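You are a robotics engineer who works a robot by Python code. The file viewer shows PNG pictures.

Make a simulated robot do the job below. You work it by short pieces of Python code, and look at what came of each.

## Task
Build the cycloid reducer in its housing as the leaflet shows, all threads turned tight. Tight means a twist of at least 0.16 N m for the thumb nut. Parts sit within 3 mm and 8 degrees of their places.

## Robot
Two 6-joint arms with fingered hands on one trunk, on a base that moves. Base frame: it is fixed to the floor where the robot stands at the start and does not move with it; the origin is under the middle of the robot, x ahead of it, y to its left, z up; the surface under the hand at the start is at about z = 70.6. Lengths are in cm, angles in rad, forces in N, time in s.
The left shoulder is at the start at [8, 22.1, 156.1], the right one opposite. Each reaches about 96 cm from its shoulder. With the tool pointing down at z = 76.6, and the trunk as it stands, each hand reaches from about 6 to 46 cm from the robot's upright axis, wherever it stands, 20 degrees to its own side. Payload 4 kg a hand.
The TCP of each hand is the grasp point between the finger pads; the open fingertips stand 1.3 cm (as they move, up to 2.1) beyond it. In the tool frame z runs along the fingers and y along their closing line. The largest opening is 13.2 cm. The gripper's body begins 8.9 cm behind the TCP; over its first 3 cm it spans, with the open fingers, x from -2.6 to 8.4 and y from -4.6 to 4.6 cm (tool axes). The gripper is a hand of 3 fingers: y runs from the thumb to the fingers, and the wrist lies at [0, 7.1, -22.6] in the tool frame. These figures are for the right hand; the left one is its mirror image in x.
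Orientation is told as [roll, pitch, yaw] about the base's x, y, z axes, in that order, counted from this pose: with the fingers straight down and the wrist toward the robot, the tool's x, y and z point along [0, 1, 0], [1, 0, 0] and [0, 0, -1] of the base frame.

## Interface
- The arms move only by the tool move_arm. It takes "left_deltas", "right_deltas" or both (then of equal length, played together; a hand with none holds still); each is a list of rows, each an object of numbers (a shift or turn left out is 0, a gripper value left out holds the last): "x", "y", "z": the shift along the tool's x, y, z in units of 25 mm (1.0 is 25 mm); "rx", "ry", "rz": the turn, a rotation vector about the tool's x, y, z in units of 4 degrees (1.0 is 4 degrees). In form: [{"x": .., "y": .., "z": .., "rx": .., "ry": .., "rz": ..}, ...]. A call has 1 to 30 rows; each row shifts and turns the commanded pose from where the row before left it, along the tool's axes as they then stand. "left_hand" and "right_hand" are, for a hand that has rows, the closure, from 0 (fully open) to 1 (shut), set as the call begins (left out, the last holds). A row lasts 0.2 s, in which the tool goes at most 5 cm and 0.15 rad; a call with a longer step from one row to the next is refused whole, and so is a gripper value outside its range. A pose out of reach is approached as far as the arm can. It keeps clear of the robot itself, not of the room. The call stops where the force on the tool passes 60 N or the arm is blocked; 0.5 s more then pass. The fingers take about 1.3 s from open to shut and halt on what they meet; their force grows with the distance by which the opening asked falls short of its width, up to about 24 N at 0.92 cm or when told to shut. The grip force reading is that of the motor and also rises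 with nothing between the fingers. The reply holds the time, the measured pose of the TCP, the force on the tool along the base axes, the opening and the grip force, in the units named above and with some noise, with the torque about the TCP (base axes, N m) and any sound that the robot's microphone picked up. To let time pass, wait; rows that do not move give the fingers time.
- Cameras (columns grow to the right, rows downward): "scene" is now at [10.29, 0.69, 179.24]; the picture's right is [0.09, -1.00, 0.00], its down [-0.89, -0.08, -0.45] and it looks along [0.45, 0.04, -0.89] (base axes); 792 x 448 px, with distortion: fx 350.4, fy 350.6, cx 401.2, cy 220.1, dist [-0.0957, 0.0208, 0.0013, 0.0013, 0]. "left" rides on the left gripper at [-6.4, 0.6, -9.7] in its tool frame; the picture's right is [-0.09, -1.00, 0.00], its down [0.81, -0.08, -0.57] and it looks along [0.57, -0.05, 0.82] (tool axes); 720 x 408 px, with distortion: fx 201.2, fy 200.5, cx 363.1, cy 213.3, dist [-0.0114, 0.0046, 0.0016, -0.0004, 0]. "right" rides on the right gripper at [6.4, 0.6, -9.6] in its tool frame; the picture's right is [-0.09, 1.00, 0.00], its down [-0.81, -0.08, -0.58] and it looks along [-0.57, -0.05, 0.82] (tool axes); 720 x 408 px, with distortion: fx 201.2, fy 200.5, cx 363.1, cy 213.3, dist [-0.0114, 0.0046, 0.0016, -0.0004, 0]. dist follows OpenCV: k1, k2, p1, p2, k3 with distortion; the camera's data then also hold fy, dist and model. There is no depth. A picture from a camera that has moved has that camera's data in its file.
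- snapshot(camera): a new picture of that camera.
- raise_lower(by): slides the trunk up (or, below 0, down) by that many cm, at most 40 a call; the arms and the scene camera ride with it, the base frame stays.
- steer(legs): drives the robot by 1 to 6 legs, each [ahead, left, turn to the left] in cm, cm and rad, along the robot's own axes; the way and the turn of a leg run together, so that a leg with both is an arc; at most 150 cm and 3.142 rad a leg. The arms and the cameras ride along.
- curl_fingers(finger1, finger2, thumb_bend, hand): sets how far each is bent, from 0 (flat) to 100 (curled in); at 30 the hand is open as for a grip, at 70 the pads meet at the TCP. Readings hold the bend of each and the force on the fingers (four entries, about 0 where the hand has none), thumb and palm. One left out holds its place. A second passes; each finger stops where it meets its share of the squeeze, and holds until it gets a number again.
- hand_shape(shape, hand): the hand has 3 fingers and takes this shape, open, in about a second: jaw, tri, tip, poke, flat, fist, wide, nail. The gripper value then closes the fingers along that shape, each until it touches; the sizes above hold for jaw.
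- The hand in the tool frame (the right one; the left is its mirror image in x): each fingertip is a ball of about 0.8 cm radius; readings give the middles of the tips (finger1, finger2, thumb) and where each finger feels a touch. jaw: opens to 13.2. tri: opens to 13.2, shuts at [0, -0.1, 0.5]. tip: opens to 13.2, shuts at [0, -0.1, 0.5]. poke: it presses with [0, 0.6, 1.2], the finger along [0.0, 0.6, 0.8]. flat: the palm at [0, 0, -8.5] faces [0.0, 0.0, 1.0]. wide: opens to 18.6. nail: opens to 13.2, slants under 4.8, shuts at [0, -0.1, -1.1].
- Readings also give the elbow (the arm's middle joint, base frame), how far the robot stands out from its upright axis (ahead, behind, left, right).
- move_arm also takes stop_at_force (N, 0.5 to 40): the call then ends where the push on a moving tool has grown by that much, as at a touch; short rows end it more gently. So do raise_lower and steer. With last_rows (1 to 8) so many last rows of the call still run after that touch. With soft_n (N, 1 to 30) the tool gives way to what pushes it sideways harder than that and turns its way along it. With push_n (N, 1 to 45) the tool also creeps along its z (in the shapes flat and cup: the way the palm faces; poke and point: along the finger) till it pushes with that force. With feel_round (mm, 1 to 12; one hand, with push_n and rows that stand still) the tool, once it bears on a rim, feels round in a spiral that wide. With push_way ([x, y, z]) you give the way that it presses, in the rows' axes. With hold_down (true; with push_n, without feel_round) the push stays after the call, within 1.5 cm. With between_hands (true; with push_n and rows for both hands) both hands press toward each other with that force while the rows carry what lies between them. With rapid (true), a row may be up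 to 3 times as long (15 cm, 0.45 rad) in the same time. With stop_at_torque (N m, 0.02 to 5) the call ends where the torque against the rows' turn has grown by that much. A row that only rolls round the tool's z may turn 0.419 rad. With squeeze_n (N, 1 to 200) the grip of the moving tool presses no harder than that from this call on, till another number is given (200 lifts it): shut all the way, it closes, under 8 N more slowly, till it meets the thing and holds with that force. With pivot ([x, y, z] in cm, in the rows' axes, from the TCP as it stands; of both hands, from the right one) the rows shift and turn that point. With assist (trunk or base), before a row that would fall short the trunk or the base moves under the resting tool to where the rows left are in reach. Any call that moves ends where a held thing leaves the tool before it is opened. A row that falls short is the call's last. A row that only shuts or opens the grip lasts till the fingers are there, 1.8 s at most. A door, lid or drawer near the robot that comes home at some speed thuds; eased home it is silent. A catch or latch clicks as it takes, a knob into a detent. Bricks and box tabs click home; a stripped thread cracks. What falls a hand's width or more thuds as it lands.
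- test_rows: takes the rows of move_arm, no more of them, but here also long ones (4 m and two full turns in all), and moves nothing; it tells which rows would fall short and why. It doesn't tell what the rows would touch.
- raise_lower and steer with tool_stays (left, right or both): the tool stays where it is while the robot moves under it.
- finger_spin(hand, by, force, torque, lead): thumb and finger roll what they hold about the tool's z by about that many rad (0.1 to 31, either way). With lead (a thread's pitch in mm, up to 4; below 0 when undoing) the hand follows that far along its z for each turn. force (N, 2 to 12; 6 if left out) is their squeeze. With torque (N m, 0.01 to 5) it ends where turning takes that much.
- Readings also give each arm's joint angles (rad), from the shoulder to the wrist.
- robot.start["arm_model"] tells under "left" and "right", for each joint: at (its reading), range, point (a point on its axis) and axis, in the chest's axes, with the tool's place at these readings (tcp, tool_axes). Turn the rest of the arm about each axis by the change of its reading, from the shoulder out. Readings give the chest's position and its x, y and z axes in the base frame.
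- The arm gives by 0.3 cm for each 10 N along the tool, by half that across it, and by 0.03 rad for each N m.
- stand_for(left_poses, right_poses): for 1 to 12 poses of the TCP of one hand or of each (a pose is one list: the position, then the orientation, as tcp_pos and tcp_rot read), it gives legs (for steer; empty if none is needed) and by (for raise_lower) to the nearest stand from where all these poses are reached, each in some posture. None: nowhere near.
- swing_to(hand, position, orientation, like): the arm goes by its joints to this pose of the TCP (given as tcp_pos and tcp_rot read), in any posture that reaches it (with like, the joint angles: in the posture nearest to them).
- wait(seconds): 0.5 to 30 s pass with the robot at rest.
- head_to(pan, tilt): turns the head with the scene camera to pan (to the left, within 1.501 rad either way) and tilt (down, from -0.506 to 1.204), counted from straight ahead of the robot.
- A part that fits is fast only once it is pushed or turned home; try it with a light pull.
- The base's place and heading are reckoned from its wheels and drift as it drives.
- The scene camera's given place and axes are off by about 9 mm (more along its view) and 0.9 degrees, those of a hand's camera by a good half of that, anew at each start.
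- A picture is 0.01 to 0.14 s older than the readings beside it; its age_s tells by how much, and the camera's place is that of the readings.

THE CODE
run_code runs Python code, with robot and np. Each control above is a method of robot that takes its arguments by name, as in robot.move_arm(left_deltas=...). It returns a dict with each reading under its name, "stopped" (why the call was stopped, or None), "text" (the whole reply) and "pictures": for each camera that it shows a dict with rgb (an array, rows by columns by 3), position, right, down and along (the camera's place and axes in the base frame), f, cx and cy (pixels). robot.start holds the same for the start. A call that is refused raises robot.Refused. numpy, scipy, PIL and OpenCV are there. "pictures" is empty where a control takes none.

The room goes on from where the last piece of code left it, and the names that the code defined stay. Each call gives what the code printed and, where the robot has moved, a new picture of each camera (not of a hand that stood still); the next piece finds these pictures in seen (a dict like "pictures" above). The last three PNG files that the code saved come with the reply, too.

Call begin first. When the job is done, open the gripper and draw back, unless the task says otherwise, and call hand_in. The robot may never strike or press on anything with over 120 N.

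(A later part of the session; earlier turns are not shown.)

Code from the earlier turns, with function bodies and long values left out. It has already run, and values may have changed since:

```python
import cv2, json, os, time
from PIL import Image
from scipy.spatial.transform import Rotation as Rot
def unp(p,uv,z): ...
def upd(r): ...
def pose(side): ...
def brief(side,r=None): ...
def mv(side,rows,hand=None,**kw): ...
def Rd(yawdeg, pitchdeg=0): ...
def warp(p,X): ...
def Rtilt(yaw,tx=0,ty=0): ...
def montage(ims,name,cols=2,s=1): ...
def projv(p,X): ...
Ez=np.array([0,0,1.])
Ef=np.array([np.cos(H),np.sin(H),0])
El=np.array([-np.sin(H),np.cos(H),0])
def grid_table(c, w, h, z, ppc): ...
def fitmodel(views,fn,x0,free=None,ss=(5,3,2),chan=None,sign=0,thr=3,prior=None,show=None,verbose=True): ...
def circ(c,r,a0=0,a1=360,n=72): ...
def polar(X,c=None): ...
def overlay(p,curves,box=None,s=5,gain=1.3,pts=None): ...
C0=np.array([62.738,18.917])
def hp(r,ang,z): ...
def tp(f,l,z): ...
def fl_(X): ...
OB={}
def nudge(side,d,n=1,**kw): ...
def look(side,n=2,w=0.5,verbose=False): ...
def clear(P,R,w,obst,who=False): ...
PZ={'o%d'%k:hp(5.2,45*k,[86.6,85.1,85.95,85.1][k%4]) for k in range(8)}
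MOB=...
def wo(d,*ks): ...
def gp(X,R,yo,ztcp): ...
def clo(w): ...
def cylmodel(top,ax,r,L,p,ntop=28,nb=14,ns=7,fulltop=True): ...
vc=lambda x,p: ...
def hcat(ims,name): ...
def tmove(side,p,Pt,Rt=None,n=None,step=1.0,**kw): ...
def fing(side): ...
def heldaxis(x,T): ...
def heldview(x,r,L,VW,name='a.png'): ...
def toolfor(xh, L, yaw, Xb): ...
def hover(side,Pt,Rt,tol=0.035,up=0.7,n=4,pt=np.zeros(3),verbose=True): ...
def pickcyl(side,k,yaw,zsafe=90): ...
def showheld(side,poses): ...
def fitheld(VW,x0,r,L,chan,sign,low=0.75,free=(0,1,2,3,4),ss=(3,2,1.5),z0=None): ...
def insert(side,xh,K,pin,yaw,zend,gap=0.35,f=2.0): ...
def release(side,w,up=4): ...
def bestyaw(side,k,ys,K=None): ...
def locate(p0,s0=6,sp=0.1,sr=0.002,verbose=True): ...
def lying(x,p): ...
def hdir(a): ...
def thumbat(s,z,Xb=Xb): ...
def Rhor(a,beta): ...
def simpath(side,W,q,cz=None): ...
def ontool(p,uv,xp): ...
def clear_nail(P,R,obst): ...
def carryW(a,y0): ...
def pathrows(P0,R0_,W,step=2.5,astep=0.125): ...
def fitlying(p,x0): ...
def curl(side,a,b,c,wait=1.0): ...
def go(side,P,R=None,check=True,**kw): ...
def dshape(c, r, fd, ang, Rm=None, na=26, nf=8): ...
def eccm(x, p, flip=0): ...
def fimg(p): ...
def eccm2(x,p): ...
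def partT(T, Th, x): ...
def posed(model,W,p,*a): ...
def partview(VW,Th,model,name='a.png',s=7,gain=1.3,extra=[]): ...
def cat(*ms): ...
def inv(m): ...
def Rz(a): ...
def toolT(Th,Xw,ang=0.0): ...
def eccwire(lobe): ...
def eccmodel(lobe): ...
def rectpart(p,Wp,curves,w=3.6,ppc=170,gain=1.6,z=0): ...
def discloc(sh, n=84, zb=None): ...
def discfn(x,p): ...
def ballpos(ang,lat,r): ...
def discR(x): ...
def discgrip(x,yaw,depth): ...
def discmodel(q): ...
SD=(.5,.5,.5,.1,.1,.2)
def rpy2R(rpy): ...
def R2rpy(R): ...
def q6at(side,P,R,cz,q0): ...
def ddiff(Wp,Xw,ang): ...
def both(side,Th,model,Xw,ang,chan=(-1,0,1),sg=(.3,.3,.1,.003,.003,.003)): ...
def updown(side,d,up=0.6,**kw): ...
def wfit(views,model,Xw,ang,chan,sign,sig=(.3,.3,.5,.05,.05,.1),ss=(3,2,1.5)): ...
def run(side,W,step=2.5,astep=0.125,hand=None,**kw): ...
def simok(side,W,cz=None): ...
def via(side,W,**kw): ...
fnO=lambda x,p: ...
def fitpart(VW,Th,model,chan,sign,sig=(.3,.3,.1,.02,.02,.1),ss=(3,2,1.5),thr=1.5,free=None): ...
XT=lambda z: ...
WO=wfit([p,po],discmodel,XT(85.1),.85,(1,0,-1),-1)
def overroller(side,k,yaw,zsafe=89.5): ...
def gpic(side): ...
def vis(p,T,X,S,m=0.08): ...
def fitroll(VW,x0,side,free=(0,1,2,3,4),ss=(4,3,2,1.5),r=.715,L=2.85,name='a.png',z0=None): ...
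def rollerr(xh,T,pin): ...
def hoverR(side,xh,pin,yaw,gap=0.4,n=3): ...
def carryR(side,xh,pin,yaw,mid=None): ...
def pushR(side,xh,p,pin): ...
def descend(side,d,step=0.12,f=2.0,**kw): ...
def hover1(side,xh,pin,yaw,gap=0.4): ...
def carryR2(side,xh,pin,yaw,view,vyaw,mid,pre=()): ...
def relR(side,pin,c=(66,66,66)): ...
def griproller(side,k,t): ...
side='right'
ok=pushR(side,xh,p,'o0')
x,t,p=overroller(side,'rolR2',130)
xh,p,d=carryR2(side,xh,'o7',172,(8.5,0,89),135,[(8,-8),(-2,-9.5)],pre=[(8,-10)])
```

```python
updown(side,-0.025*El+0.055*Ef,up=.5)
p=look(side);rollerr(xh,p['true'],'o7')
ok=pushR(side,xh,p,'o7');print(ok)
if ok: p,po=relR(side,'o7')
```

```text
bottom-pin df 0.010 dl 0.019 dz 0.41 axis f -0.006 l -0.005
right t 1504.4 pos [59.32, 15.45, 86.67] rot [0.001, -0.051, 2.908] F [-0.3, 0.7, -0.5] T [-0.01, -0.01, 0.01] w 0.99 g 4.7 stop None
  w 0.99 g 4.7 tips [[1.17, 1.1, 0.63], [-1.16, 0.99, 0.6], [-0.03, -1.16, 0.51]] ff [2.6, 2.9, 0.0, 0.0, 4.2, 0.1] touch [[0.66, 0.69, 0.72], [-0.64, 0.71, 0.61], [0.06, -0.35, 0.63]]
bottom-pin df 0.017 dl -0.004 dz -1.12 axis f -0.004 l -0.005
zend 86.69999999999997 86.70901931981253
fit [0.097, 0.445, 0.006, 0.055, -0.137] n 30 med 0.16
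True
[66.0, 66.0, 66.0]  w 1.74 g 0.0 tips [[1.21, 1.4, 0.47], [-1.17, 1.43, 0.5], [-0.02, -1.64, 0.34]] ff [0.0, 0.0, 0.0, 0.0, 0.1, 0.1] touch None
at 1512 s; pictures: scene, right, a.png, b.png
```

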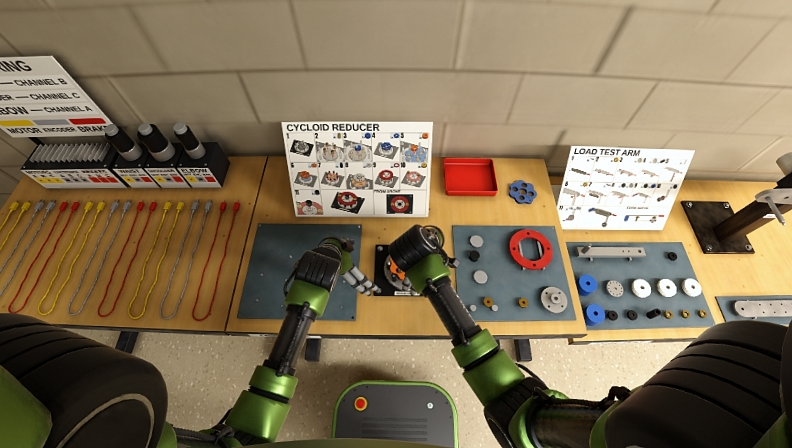

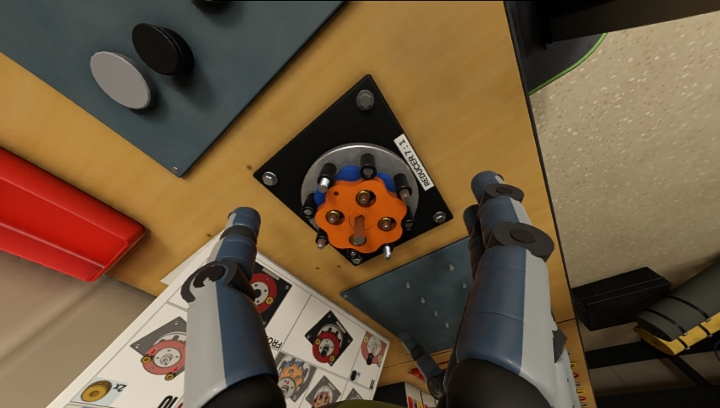

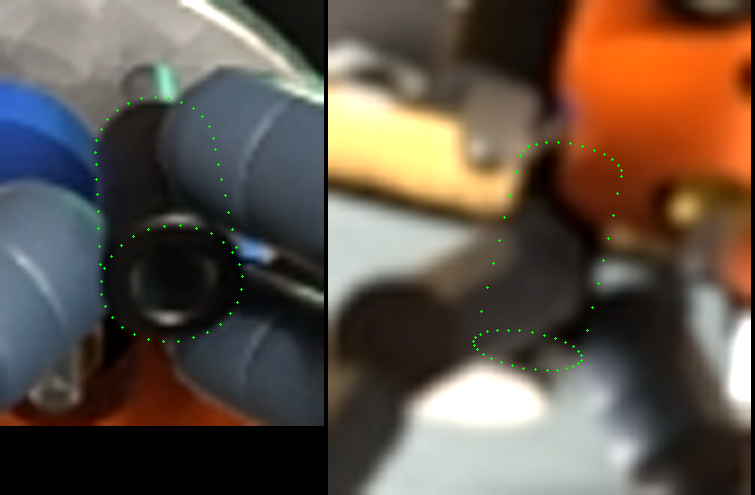

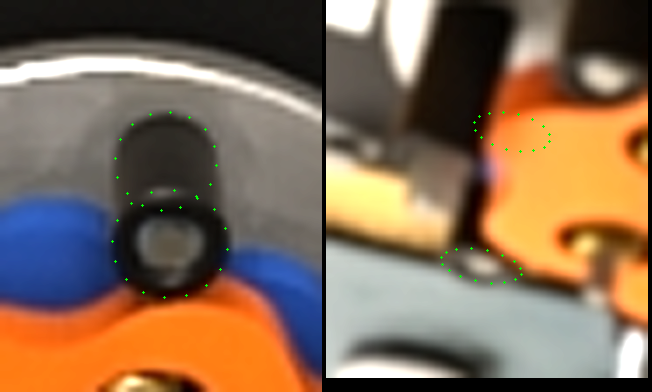

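```python
Rv=Rtilt(150,0,0)@Rot.from_rotvec([0,np.radians(25),0]).as_matrix()
Pv=np.r_[C0,85]-Rv@(np.array([6.4,.6,-9.6])+np.array([-.57,-.05,.82])*15)
print(Pv,Rv@np.array([-.57,-.05,.82]))
via(side,[(Pv+[0,0,2],Rd(150)),(Pv,Rv)],hand=0,squeeze_n=200)
p=look(side,6,verbose=True);pTop7=p
WO2=wfit([p],discmodel,WO[0],.85,(1,0,-1),-1,sig=(.3,.3,.01,.002,.002,.1));print(ddiff(WO2,hp(.35,180,0),.85))
G=grid_table(C0,14,14,85.08,75);im=np.clip(warp(p,G)*1.4,0,255).astype('u1')
for k in range(8):
    for X_ in circ(PZ['o%d'%k],.715,n=16)[0]:
        f_,l_=fl_(X_);cv2.circle(im,(int((7-l_)*75),int((7-f_)*75)),1,(0,255,0),-1)
Image.fromarray(im).save('a.png')
```

```text
[62.146 18.348 88.356] [ 0.14   0.109 -0.984]
loc n 28 table 24 med 0.16 dpos [-0.17  -0.036  0.053] drot [-1.2  0.9 -1.2] sd 0.024
fit [0.004, 0.017, 0.0, 0.0, 0.0, -0.002] n 192 med 0.13
df 0.007 dl -0.019 z 85.040 tilt 0.0 0.0 mrad turn -0.11 deg
at 1515 s; pictures: scene, right, a.png
```

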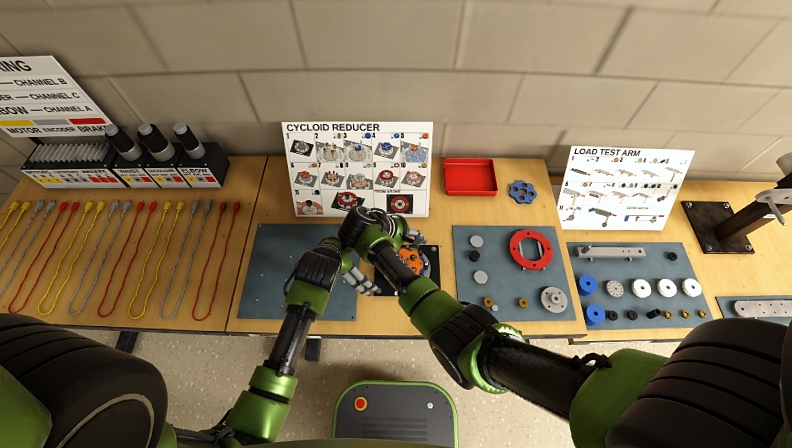

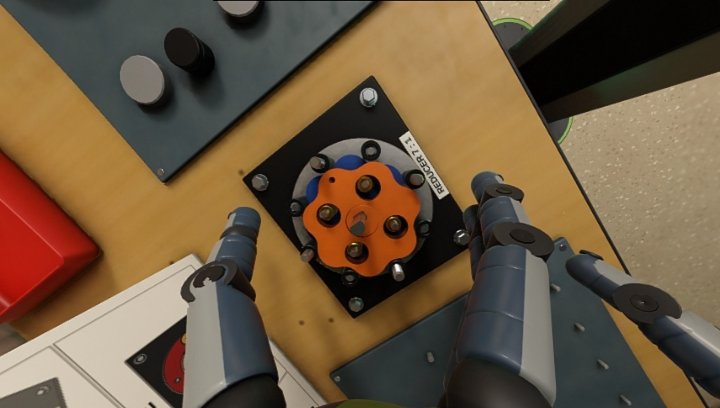

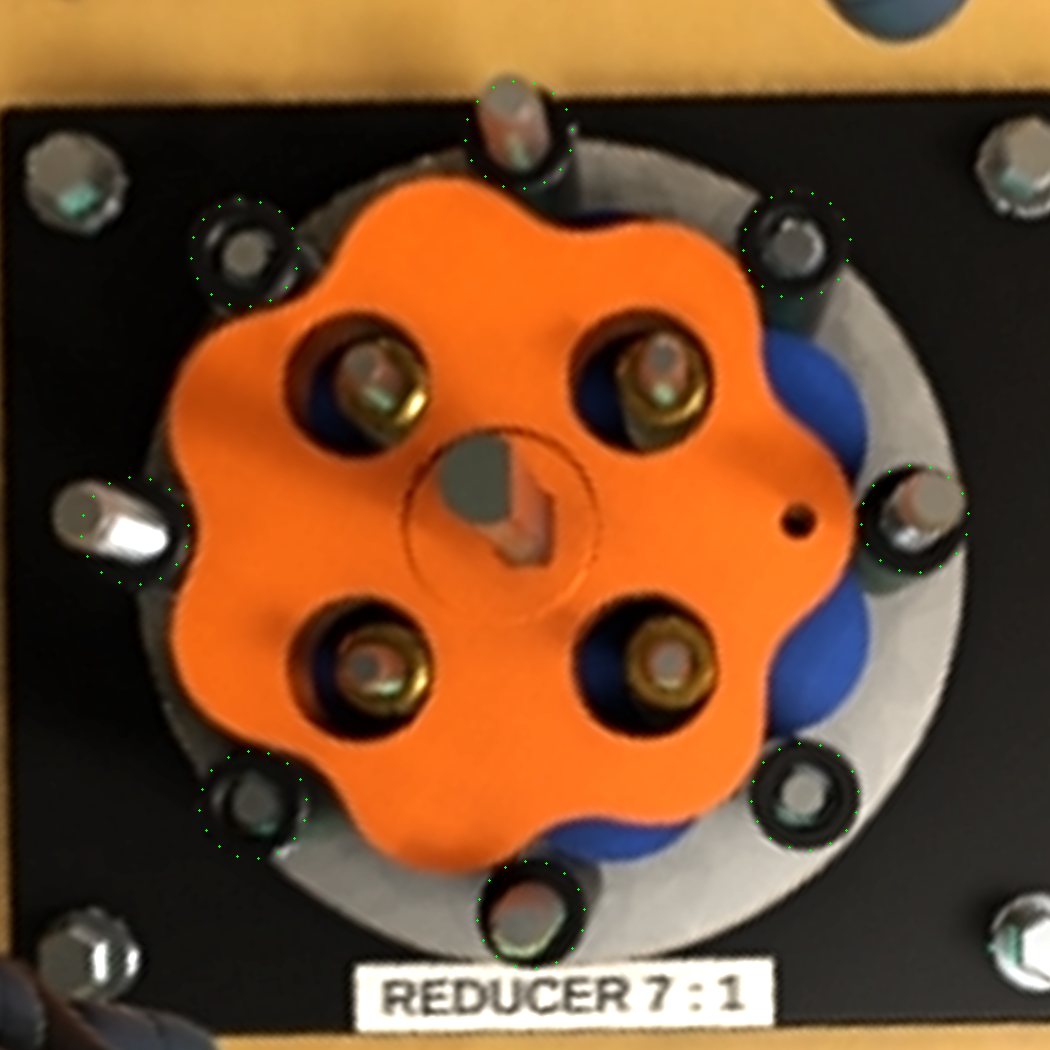

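```python
XP=OB['hub']
via(side,[(Pv+[0,0,4],Rv),(tp(-2,-8,93),Rd(150)),(tp(-8,-36,90),Rd(120))])
VP=[]
for yw,z in ((120,89),(90,87.5),(60,86.5),(140,86.5)):
    P=np.r_[XP[:2],z]
    if not simok(side,[(P,Rd(yw))]): continue
    via(side,[(P,Rd(yw))]);VP.append(look(side,4,verbose=True))
ims=[]
for q in VP:
    u=projv(q,np.r_[XP[:2],82.3][None])[0].astype(int);ims.append(cv2.resize(np.asarray(q['rgb'])[u[1]-70:u[1]+70,u[0]-80:u[0]+80],None,fx=4,fy=4,interpolation=cv2.INTER_CUBIC))
montage(ims,'a.png',2,1)
```

```text
loc n 17 table 16 med 0.36 dpos [0.023 0.069 0.054] drot [-0.3  0.7 -0.8] sd 0.082
loc n 15 table 1 med 0.16 dpos [-0.057  0.064  0.02 ] drot [-0.3 -0.4  1.3] sd 0.080
loc FAILED
loc n 8 table 1 med 0.18 dpos [-0.025  0.023  0.035] drot [ 0.7 -0.4  0.7] sd 0.090
at 1529 s; pictures: scene, right, a.png
```

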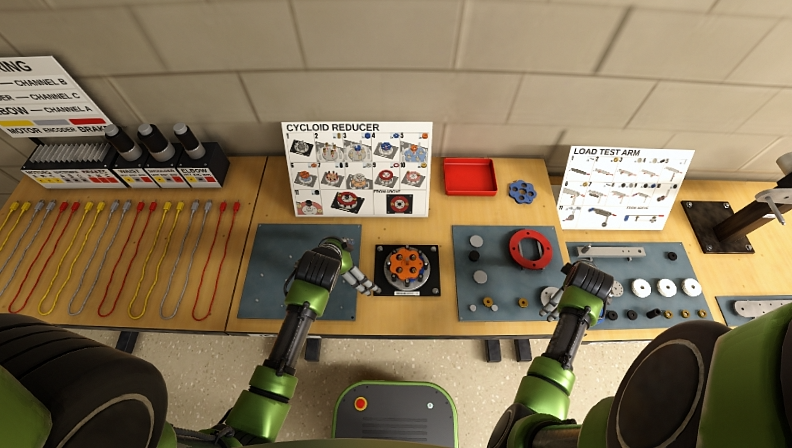

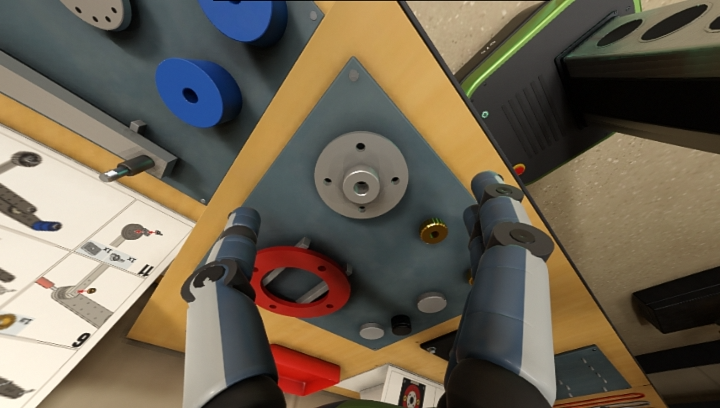

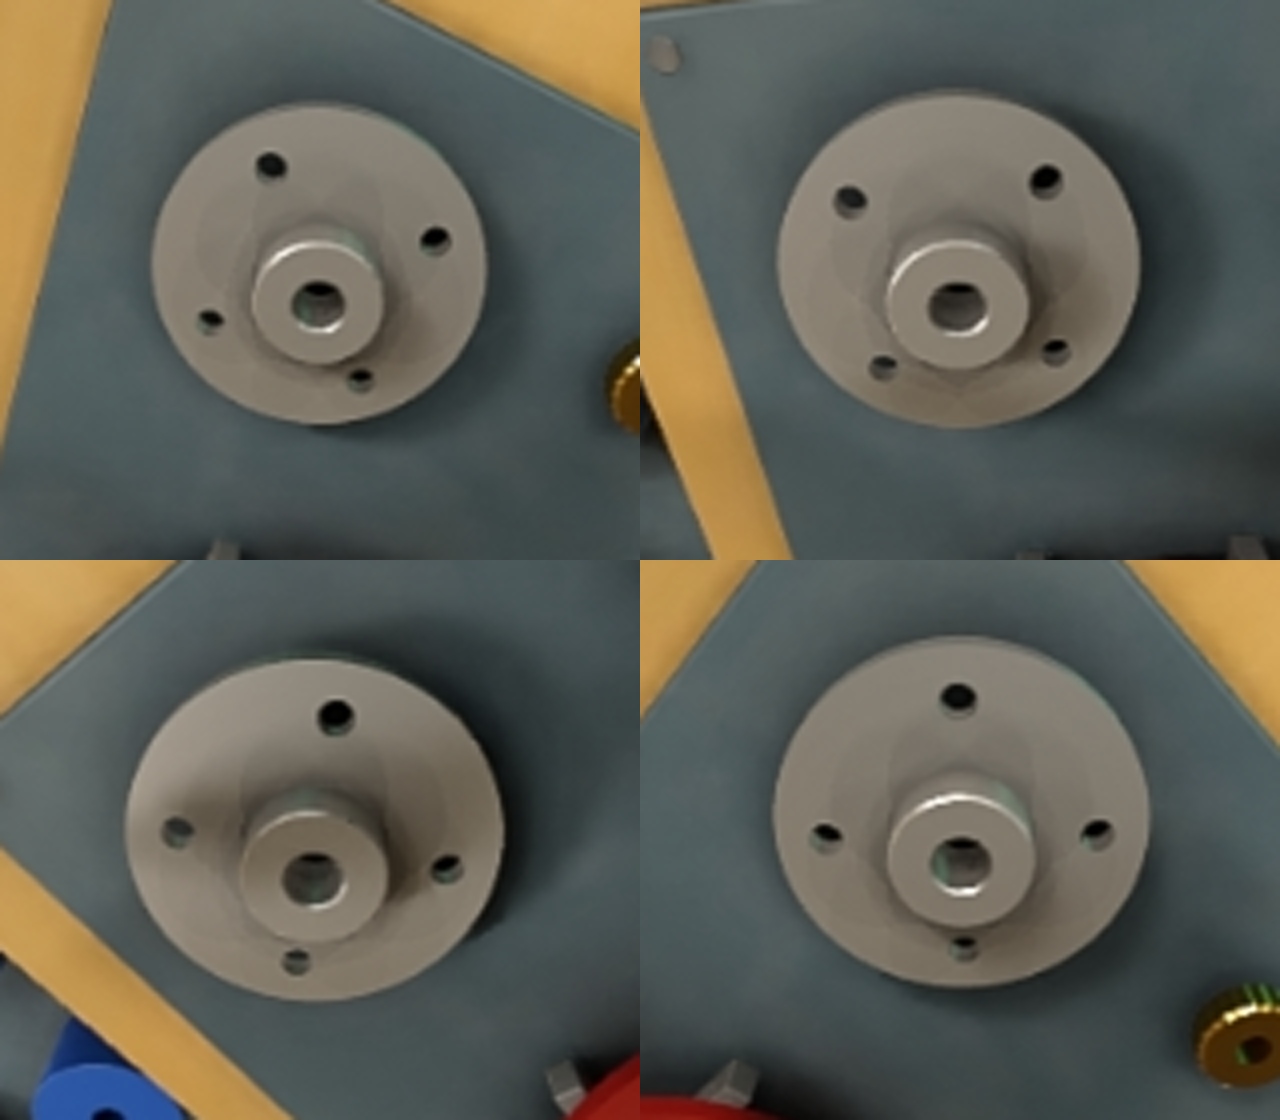

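```python
def plateloc(sh,q):
    Rp_,rh,Rh_,hr,hh,br=sh[:6]
    rim=cylmodel(np.zeros(3),Ez,Rp_,.4,q,ntop=48,fulltop=False);rim=tuple(v[:48] for v in rim)
    hub=cylmodel(np.array([0,0,hh]),Ez,hr,hh,q,ntop=20,fulltop=False);hub=tuple(v[:20] for v in hub)
    return [rim]+[inv(circ(hdir(45+90*k)*Rh_,rh,n=14)) for k in range(4)]+[inv(circ([0,0,hh],br,n=16)),hub]
def platefn(x,p):
    R=Rot.from_rotvec([x[3],x[4],0]).as_matrix()@Rz(x[5]);return posed(lambda q:cat(*plateloc(x[6:],q)),(x[:3],R),p)
xp=np.r_[XP[:2],82.23,0,0,0,3.72,.34,2.7,1.35,1.2,.56]
q=VP[3];u0=projv(q,np.r_[XP[:2],82.3][None])[0].astype(int)
X_=unp(q,(u0[0]-80+(958-640)/4-.4,u0[1]-70+(698-560)/4-.4),82.23);print(polar(X_,XP));xp[5]=(polar(X_,XP)[1]-45+45)%90-45
xp=fitmodel(VP,platefn,xp,free=[0,1,2,5,10],ss=(4,3),chan=(.33,.33,.33),sign=-1,thr=1)
xp=fitmodel(VP,platefn,xp,ss=(2,1.5),chan=(.33,.33,.33),sign=-1,thr=1)
ims=[]
for q in VP:
    x_=fitmodel([q],platefn,xp,free=[0,1,5],ss=(1.5,),chan=(.33,.33,.33),sign=-1,thr=1)
    u=projv(q,xp[None,:3])[0].astype(int);ims.append(overlay(q,[platefn(x_,q)[0]],box=(u[0]-60,u[1]-55,u[0]+60,u[1]+50),s=5,gain=1.3))
montage(ims,'a.png',2,1)
```

```text
(2.853, -43.75)
fit [49.978, -21.118, 82.284, 0.0, 0.0, 0.73, 3.72, 0.34, 2.7, 1.35, 1.193, 0.56] n 555 med 0.39
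fit [49.991, -21.106, 82.275, 0.005, 0.002, 0.783, 3.697, 0.337, 2.7, 1.382, 1.125, 0.565] n 521 med 0.27
fit [50.021, -21.107, 82.275, 0.005, 0.002, 0.823, 3.697, 0.337, 2.7, 1.382, 1.125, 0.565] n 140 med 0.15
fit [49.997, -21.096, 82.275, 0.005, 0.002, 0.947, 3.697, 0.337, 2.7, 1.382, 1.125, 0.565] n 140 med 0.13
fit [50.064, -21.274, 82.275, 0.005, 0.002, 1.041, 3.697, 0.337, 2.7, 1.382, 1.125, 0.565] n 102 med 0.25
fit [49.941, -21.118, 82.275, 0.005, 0.002, 0.893, 3.697, 0.337, 2.7, 1.382, 1.125, 0.565] n 137 med 0.11
at 1529 s; pictures: a.png
```

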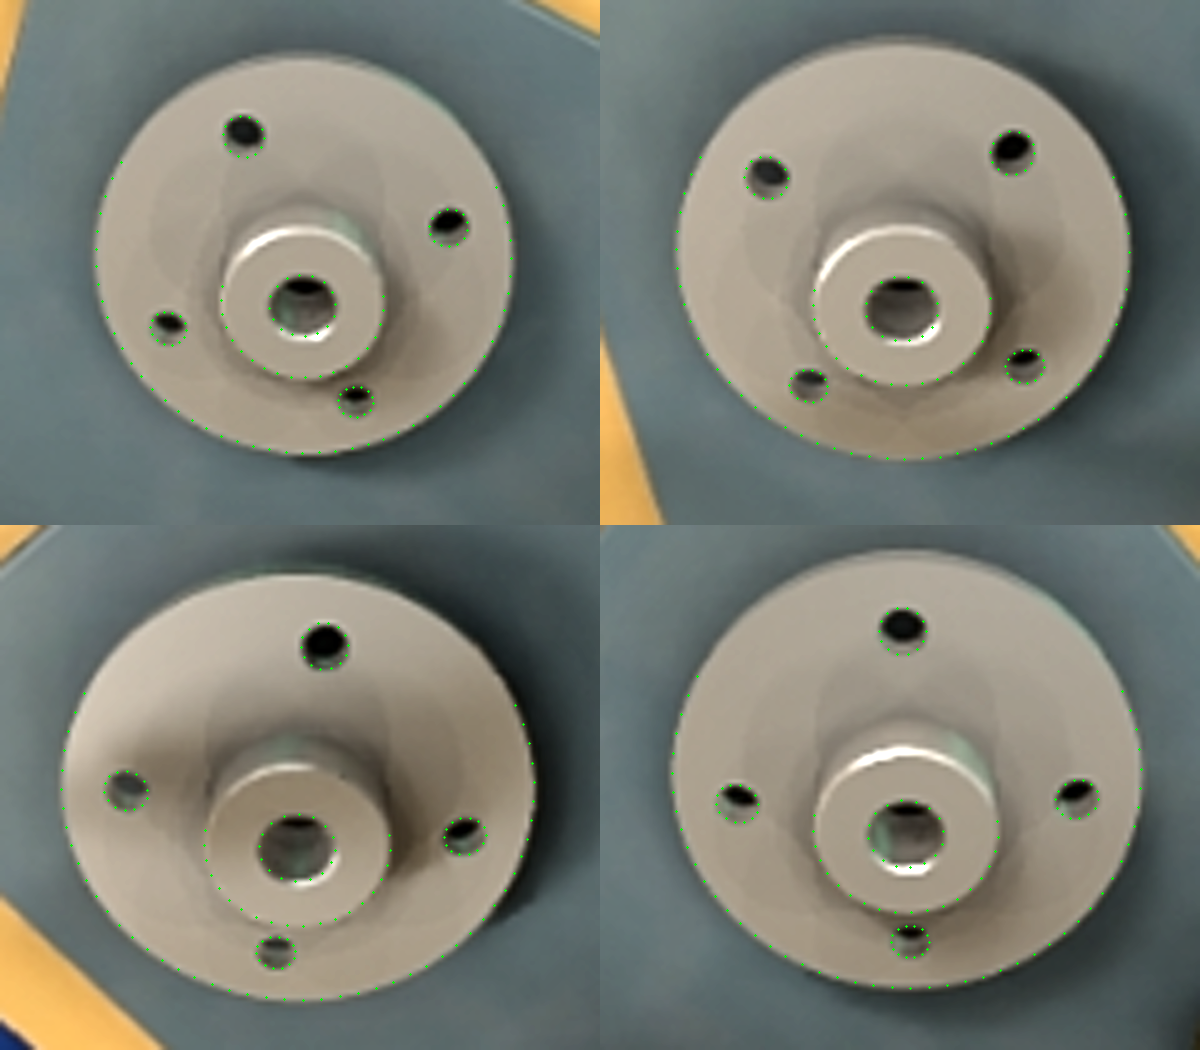

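```python
SP=np.array([3.70,.337,2.70,1.385,1.125,.565]);xp=np.r_[xp[:3],0,0,xp[5],SP]
def platemodel(q): return cat(*plateloc(SP,q))
R=Rtilt(135.8,-0.7,0);Pg=xp[:3]-R@np.array([0,.04,.22])
print(clear(Pg,R,8.4,wo(MOB,'hub','hub2'),True))
via(side,[(Pg+[0,0,2],R)],hand=clo(8.3))
for i in range(3):
    p=look(side,4)
    x_=fitmodel([p],platefn,xp,free=[0,1,2,5],ss=(3,2,1.5),chan=(.33,.33,.33),sign=-1,thr=1,verbose=False)
    T=p['true'];t=T[1].T@(x_[:3]-T[0]);print('in tool',t,'ang',x_[5],p['nm'])
    Pg=x_[:3]-R@np.array([0,.04,.22])
    if i==0: tmove(side,p,Pg,R,step=.4,stop_at_force=3);brief(side)
    elif np.hypot(t[0],t[1]-.04)<0.12 and abs(t[2]-.22)<0.06 or i==2: break
    else: updown(side,Pg-T[0],up=.5)
Image.fromarray(overlay(p,[platefn(x_,p)[0]],box=(250,110,480,290),s=5,gain=1.3)).save('a.png')
```

```text
(2.49, 'nut2')
in tool [-0.097 -0.223  2.296] ang 0.900804328396522 2
right t 1532.1 pos [50.16, -21.21, 82.3] rot [-0.001, -0.012, 2.277] F [0.6, -0.4, 0.1] T [0.01, -0.01, 0.0] w 8.35 g 0.1 stop None
in tool [0.058 0.11  0.107] ang 0.8851197541971618 3
in tool [ 0.039 -0.004  0.209] ang 0.7407138112237572 3
at 1535 s; pictures: scene, right, a.png
```

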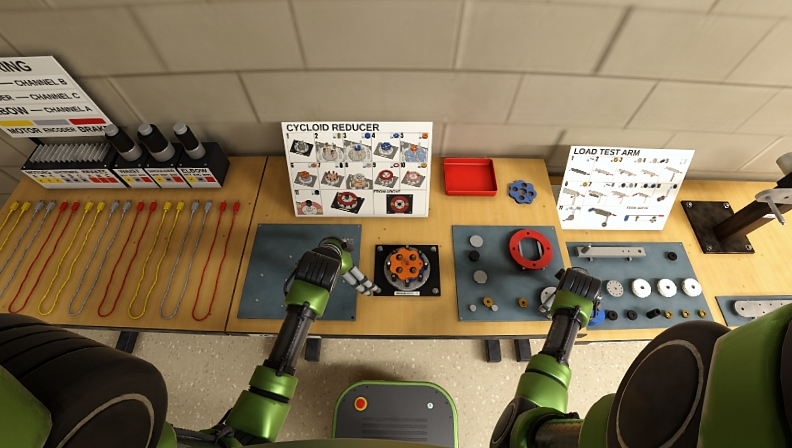

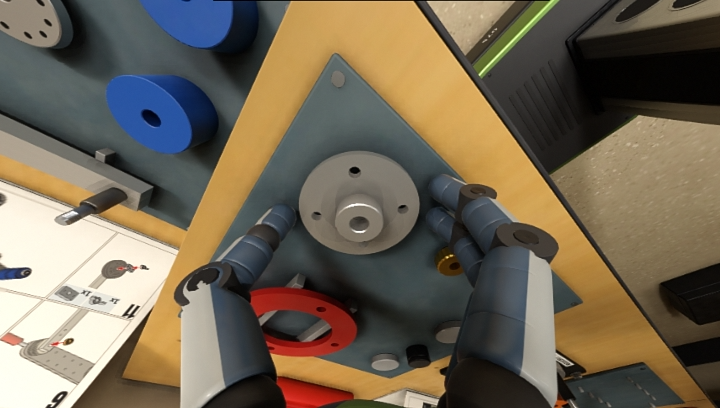

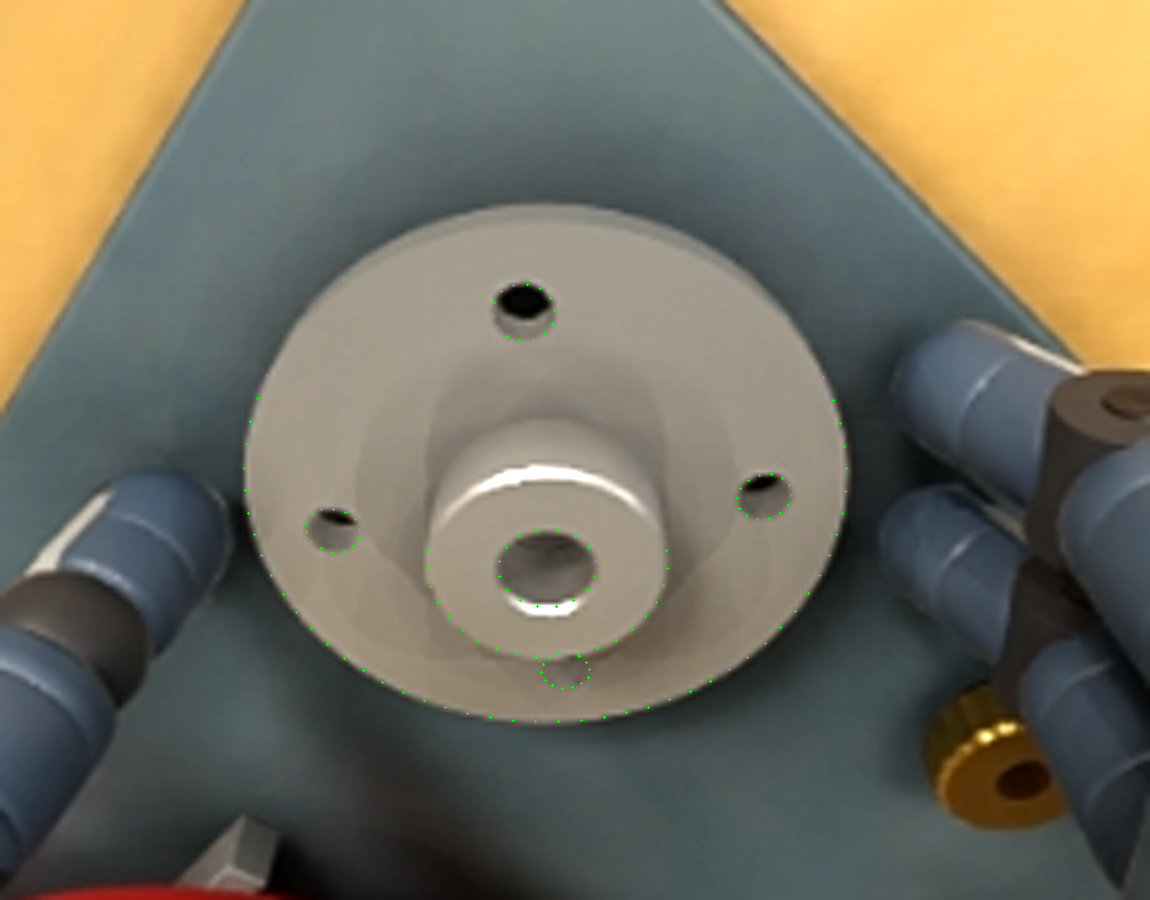

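```python
T=p['true'];Th=(T[1].T@(x_[:3]-T[0]),T[1].T@Rz(x_[5]))
mv(side,[{}],hand=clo(5.5),squeeze_n=9);upd(robot.wait(seconds=1.0));brief(side);fing(side)
nudge(side,[0,0,0.6],n=3);brief(side);fing(side)
GR=(.33,.33,.33)
for i in range(2):
    p=look(side,4,w=0.5+4*i);fing(side)
    Th=fitpart([(p,p['true'])],Th,platemodel,GR,-1,sig=SD,ss=(4,3,2,1.5),thr=1);print(Th[0],Th[1][:,2])
partview([(p,p['true'])],Th,platemodel,s=5,gain=1.3)
```

```text
right t 1536.8 pos [49.94, -20.96, 82.31] rot [-0.001, -0.012, 2.277] F [-0.3, 0.2, 0.0] T [0.01, 0.0, 0.0] w 6.69 g 8.9 stop None
  w 6.69 g 8.9 tips [[1.22, 4.2, 0.51], [-1.15, 4.19, 0.41], [0.03, -4.16, 0.4]] ff [4.7, 4.2, 0.0, 0.0, 9.0, 0.2] touch [[1.09, 3.59, 0.46], [-1.01, 3.57, 0.49], [-0.05, -3.66, 0.39]]
right t 1537.8 pos [49.96, -21.23, 82.95] rot [-0.001, -0.012, 2.277] F [0.0, -1.4, -0.4] T [-0.01, -0.02, 0.05] w 6.69 g 9.1 stop None
  w 6.69 g 9.1 tips [[1.22, 4.2, 0.51], [-1.15, 4.19, 0.41], [0.03, -4.16, 0.4]] ff [4.7, 4.2, 0.1, 0.1, 9.0, 0.0] touch [[1.01, 3.65, 0.48], [-0.99, 3.67, 0.54], [0.01, -3.48, 0.39]]
  w 6.69 g 9.5 tips [[1.22, 4.2, 0.51], [-1.15, 4.19, 0.41], [0.03, -4.16, 0.4]] ff [4.9, 4.2, 0.0, 0.0, 9.1, 0.1] touch [[1.07, 3.62, 0.54], [-1.09, 3.56, 0.47], [0.02, -3.54, 0.39]]
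fit [-0.134, 0.151, 0.023, -0.008, 0.002, 0.001] n 139 med 0.09
[0.046 0.199 0.189] [-0.008  0.017 -1.   ]
  w 6.69 g 9.3 tips [[1.22, 4.2, 0.51], [-1.15, 4.19, 0.41], [0.03, -4.16, 0.4]] ff [4.8, 4.2, 0.1, 0.0, 9.0, 0.1] touch [[0.98, 3.55, 0.5], [-1.06, 3.58, 0.51], [-0.05, -3.62, 0.45]]
fit [-0.001, -0.0, -0.0, -0.0, 0.0, -0.0] n 139 med 0.09
[0.047 0.199 0.189] [-0.008  0.017 -1.   ]
at 1543 s; pictures: scene, right, a.png
```

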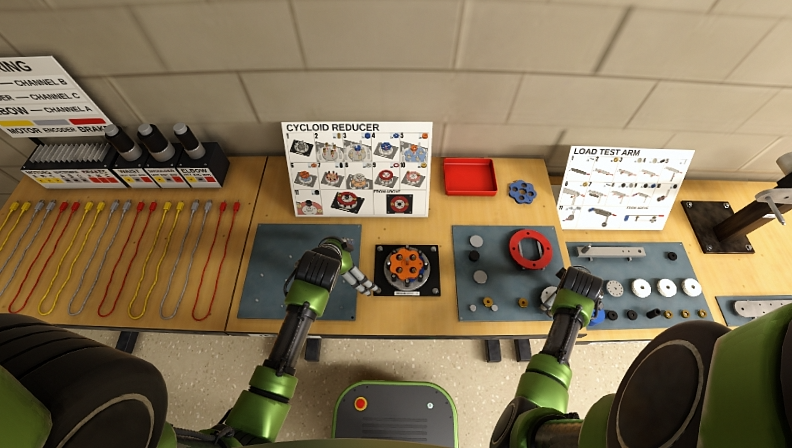

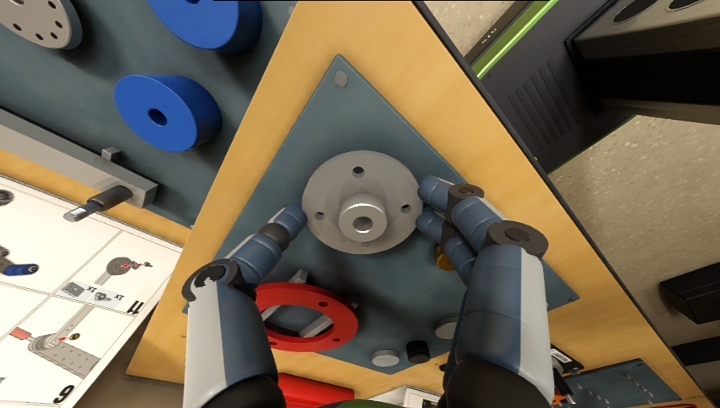

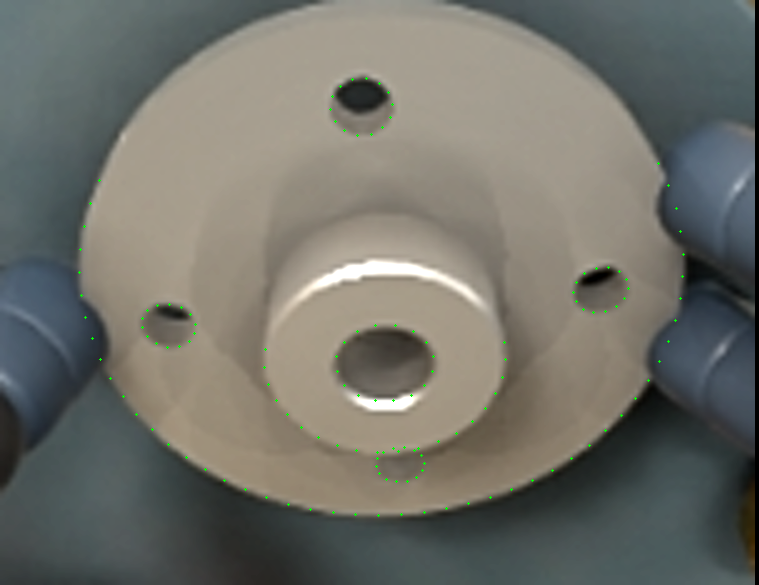

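```python
MOB.pop('hub');MOB.pop('hub2')
Pa,Ra=pose(side);Pt,Rt=toolT(Th,np.r_[C0,90.2],.9);print(Pt,R2rpy(Rt))
via(side,[(Pa+[0,0,3.5],Ra),(tp(-6,-25,88),Rt),(tp(-1,-12,90.5),Rt),(Pt,Rt)],step=1.6,astep=.06);fing(side)
p=look(side,4,verbose=True)
Th1=fitpart([(p,p['true'])],Th,platemodel,GR,0,sig=SD,ss=(2,1.5),thr=1);print(Th1[0],Th1[1][:,2])
Pt,Rt=toolT(Th,np.r_[C0,89.1],.9)
p=hover(side,Pt,Rt,tol=0.035,n=4)
po=look('left',4);T=p['true'];print(ddiff(partT(T,Th,np.zeros(6)),np.r_[C0,0],.9))
shaft=[dshape(np.r_[C0,88.2],.5,.3,.6)[0]]
wire=lambda q:cat(circ([0,0,0],3.7,n=48),circ([0,0,-.5],3.7,n=48),circ([0,0,1.125],1.385,n=24),circ([0,0,1.125],.565,n=12),*[circ(hdir(45+90*k)*2.7,.337,n=10) for k in range(4)])
partview([(p,T),(po,T)],Th,wire,s=5,gain=1.3,extra=shaft)
```

```text
[62.904 18.793 90.386] [-0.008 -0.017  2.278]
  w 6.69 g 8.7 tips [[1.22, 4.2, 0.51], [-1.15, 4.19, 0.41], [0.03, -4.16, 0.4]] ff [4.8, 4.3, 0.1, 0.0, 8.9, 0.1] touch [[0.95, 3.6, 0.51], [-0.96, 3.56, 0.53], [0.0, -3.57, 0.36]]
loc n 82 table 24 med 0.09 dpos [-0.04  -0.085  0.001] drot [ 0.2 -1.5  0.1] sd 0.019
fit [0.007, -0.004, 0.003, -0.0, 0.004, 0.002] n 137 med 0.10
[0.044 0.192 0.185] [-0.012  0.015 -1.   ]
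 hover err [-0.025  0.01  -0.049] [1.3 4.  1.4] n 79
df 0.027 dl -0.008 z 89.148 tilt -1.3 -4.0 mrad turn -0.08 deg
at 1554 s; pictures: scene, right, a.png
```

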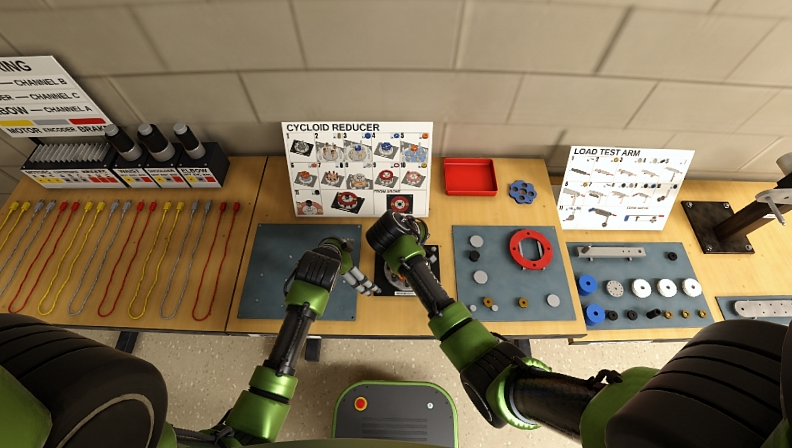

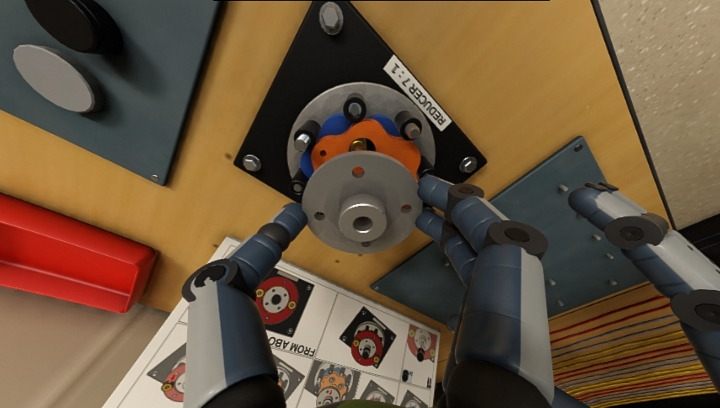

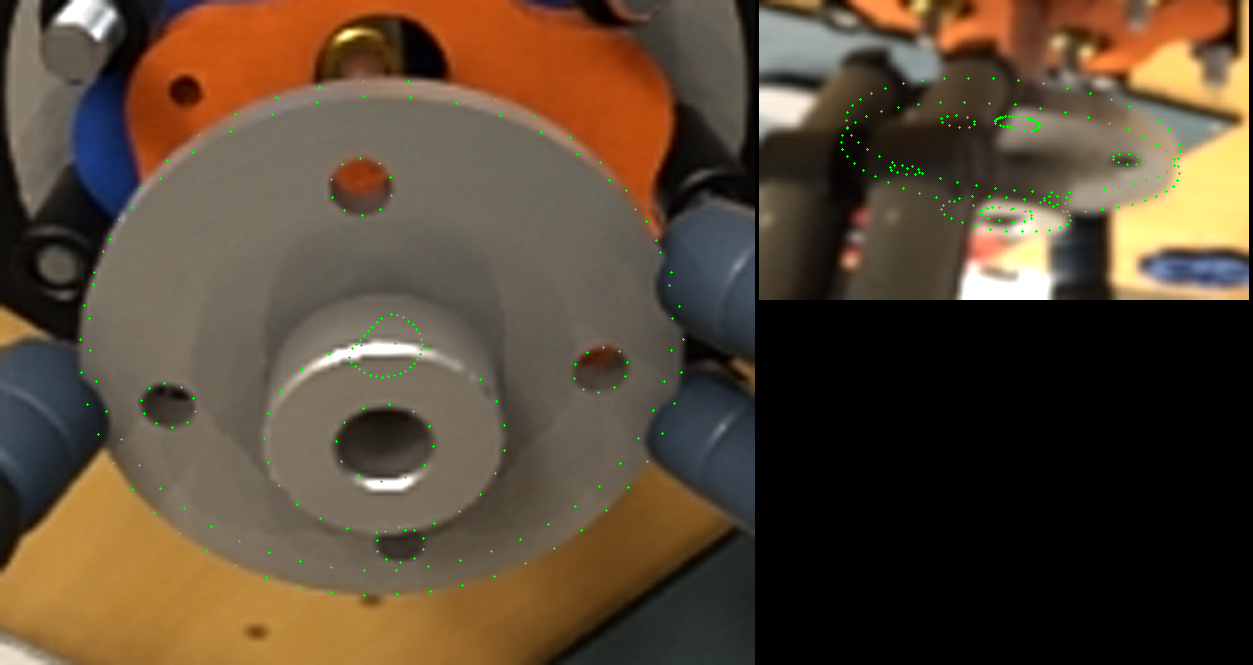

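```python
r=descend(side,2.45,step=.1,f=2.5);fing(side)
p=look(side,4);T=p['true']
Th1=fitpart([(p,T)],Th,platemodel,GR,0,sig=(.3,.3,.01,.002,.002,.1),ss=(2,1.5),thr=1)
print(p['nm'],ddiff(partT(T,Th1,np.zeros(6)),np.r_[C0,0],.9))
ipins=[circ(PZ['i%d'%k],.2,n=8)[0] for k in range(4)]
po=look('left',4);partview([(p,T),(po,T)],Th1,wire,s=5,gain=1.3,extra=shaft+ipins)
```

```text
right t 1559.0 pos [62.85, 18.91, 86.65] rot [-0.01, -0.013, 2.277] F [0.1, -1.0, -2.0] T [0.04, 0.0, -0.02] w 6.68 g 8.9 stop None
  w 6.68 g 8.9 tips [[1.22, 4.2, 0.51], [-1.12, 4.15, 0.61], [0.03, -4.16, 0.4]] ff [4.9, 4.4, 0.0, 0.1, 9.6, 0.1] touch [[1.03, 3.56, 0.45], [-1.0, 3.5, 0.54], [-0.06, -3.61, 0.39]]
fit [0.03, 0.002, 0.0, 0.0, 0.0, 0.006] n 137 med 0.15
60 df -0.015 dl 0.046 z 86.515 tilt -1.3 -4.2 mrad turn 0.25 deg
at 1560 s; pictures: scene, right, a.png
```

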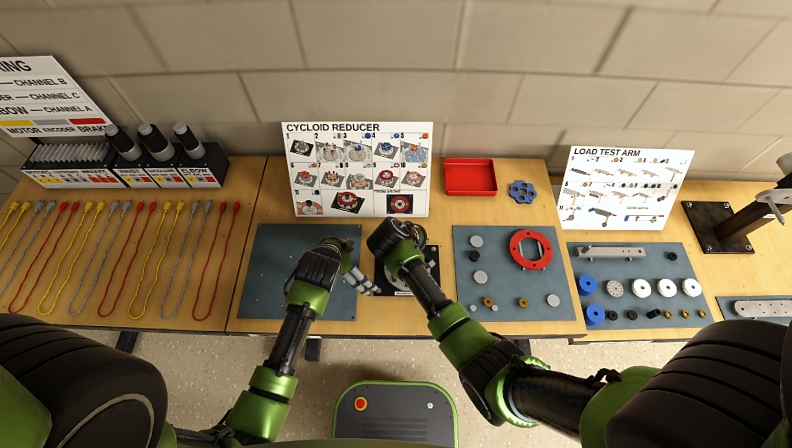

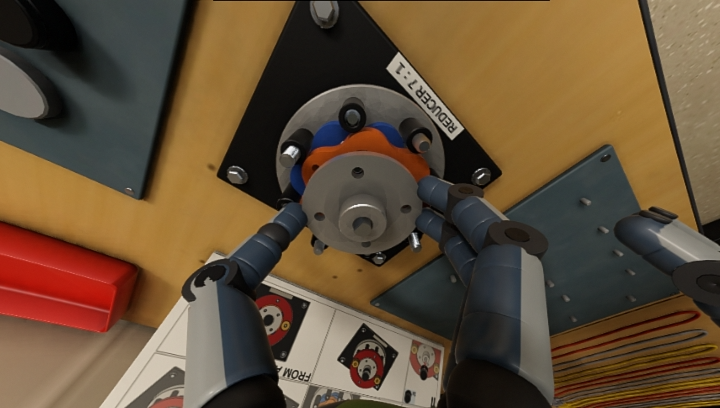

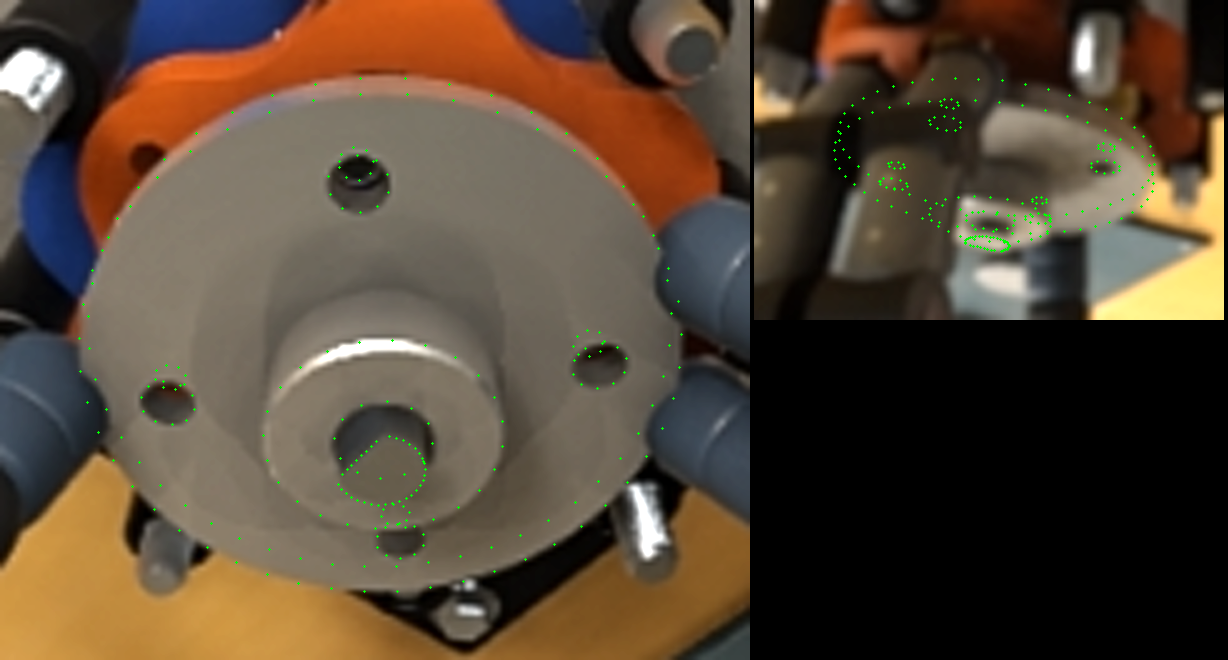

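```python
r=descend(side,0.55,step=.07,f=3);fing(side)
p=look(side,4);T=p['true']
Th1=fitpart([(p,T)],Th1,platemodel,GR,0,sig=SD,ss=(2,1.5),thr=1)
print(p['nm'],ddiff(partT(T,Th1,np.zeros(6)),np.r_[C0,0],.9))
partview([(p,T)],Th1,wire,s=6,gain=1.3,extra=ipins)
```

```text
right t 1562.4 pos [62.89, 18.8, 86.33] rot [-0.01, -0.011, 2.275] F [1.2, -0.2, -0.9] T [-0.02, 0.03, -0.01] w 6.69 g 9.0 stop stopped in row 8 (right hand): the force on the tool changed by as much as was asked; the commanded pose now lies on the row's line, as far along as the tool got
  w 6.69 g 9.0 tips [[1.22, 4.2, 0.51], [-1.12, 4.15, 0.61], [0.03, -4.16, 0.4]] ff [4.8, 4.2, 0.0, 0.0, 10.2, 0.0] touch [[0.93, 3.65, 0.54], [-0.98, 3.65, 0.5], [-0.02, -3.62, 0.54]]
fit [0.004, 0.004, -0.014, -0.005, 0.009, -0.001] n 135 med 0.15
59 df -0.003 dl 0.070 z 86.222 tilt -6.7 4.6 mrad turn 0.14 deg
at 1563 s; pictures: scene, a.png
```

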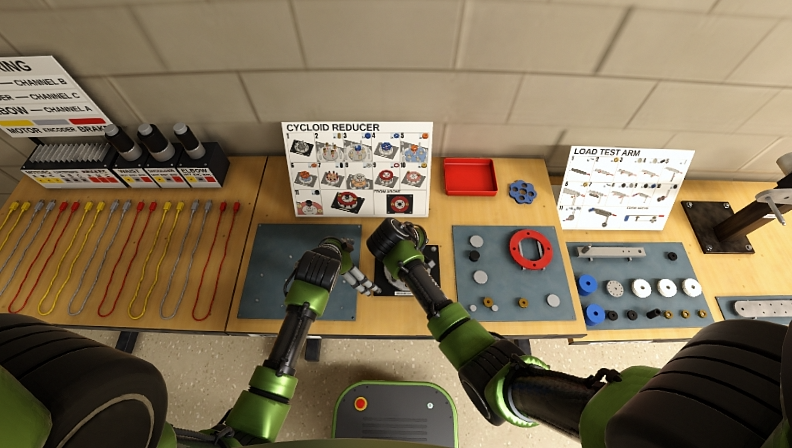

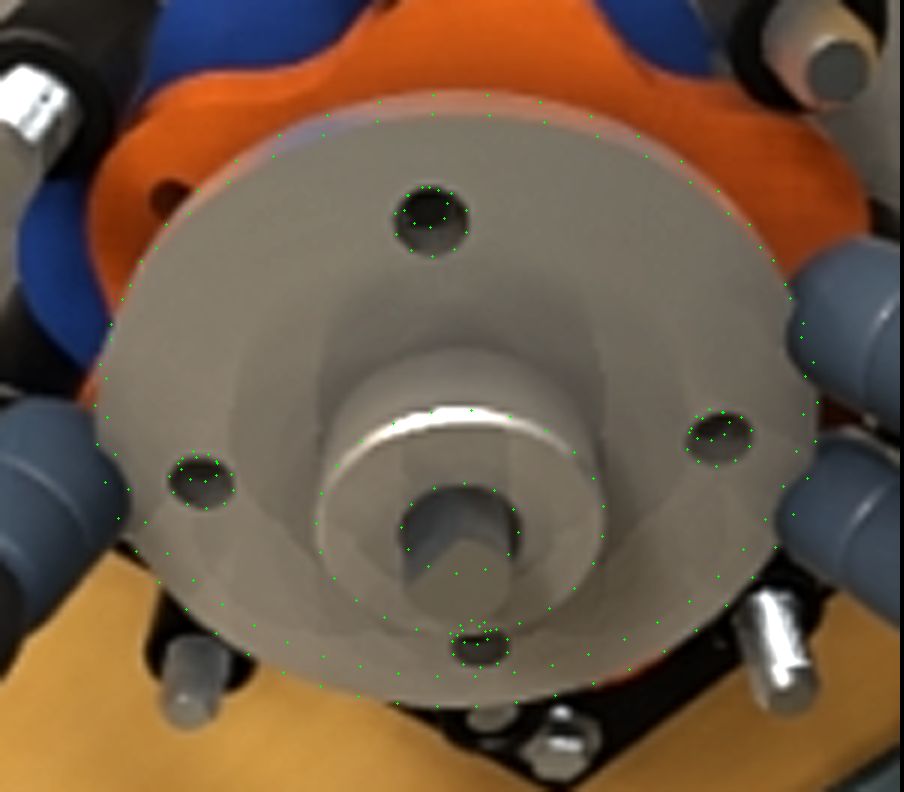

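```python
mv(side,[{}],hand=clo(7.8));upd(robot.wait(seconds=0.7));fing(side)
nudge(side,[0,0,1.5],n=3,stop_at_force=3)
p=look(side,4);po=look('left',4)
WP=wfit([p],platemodel,np.r_[C0,85.6],.9,GR,0,ss=(4,3,2,1.5));print(p['nm'],ddiff(WP,np.r_[C0,0],.9))
I4=(np.zeros(3),np.eye(3));partview([(p,I4),(po,I4)],WP,wire,s=6,gain=1.3)
```

```text
w 7.84 g 0.0 tips [[1.16, 4.71, 0.45], [-1.22, 4.72, 0.58], [-0.06, -4.94, 0.43]] ff [0.1, 0.1, 0.0, 0.1, 0.9, 0.0] touch [None, None, [0.37, -5.38, 1.32]]
fit [0.017, 0.054, 0.102, 0.001, 0.004, 0.0] n 136 med 0.16
76 df 0.010 dl 0.055 z 85.702 tilt 0.5 3.6 mrad turn 0.00 deg
at 1567 s; pictures: scene, right, a.png
```

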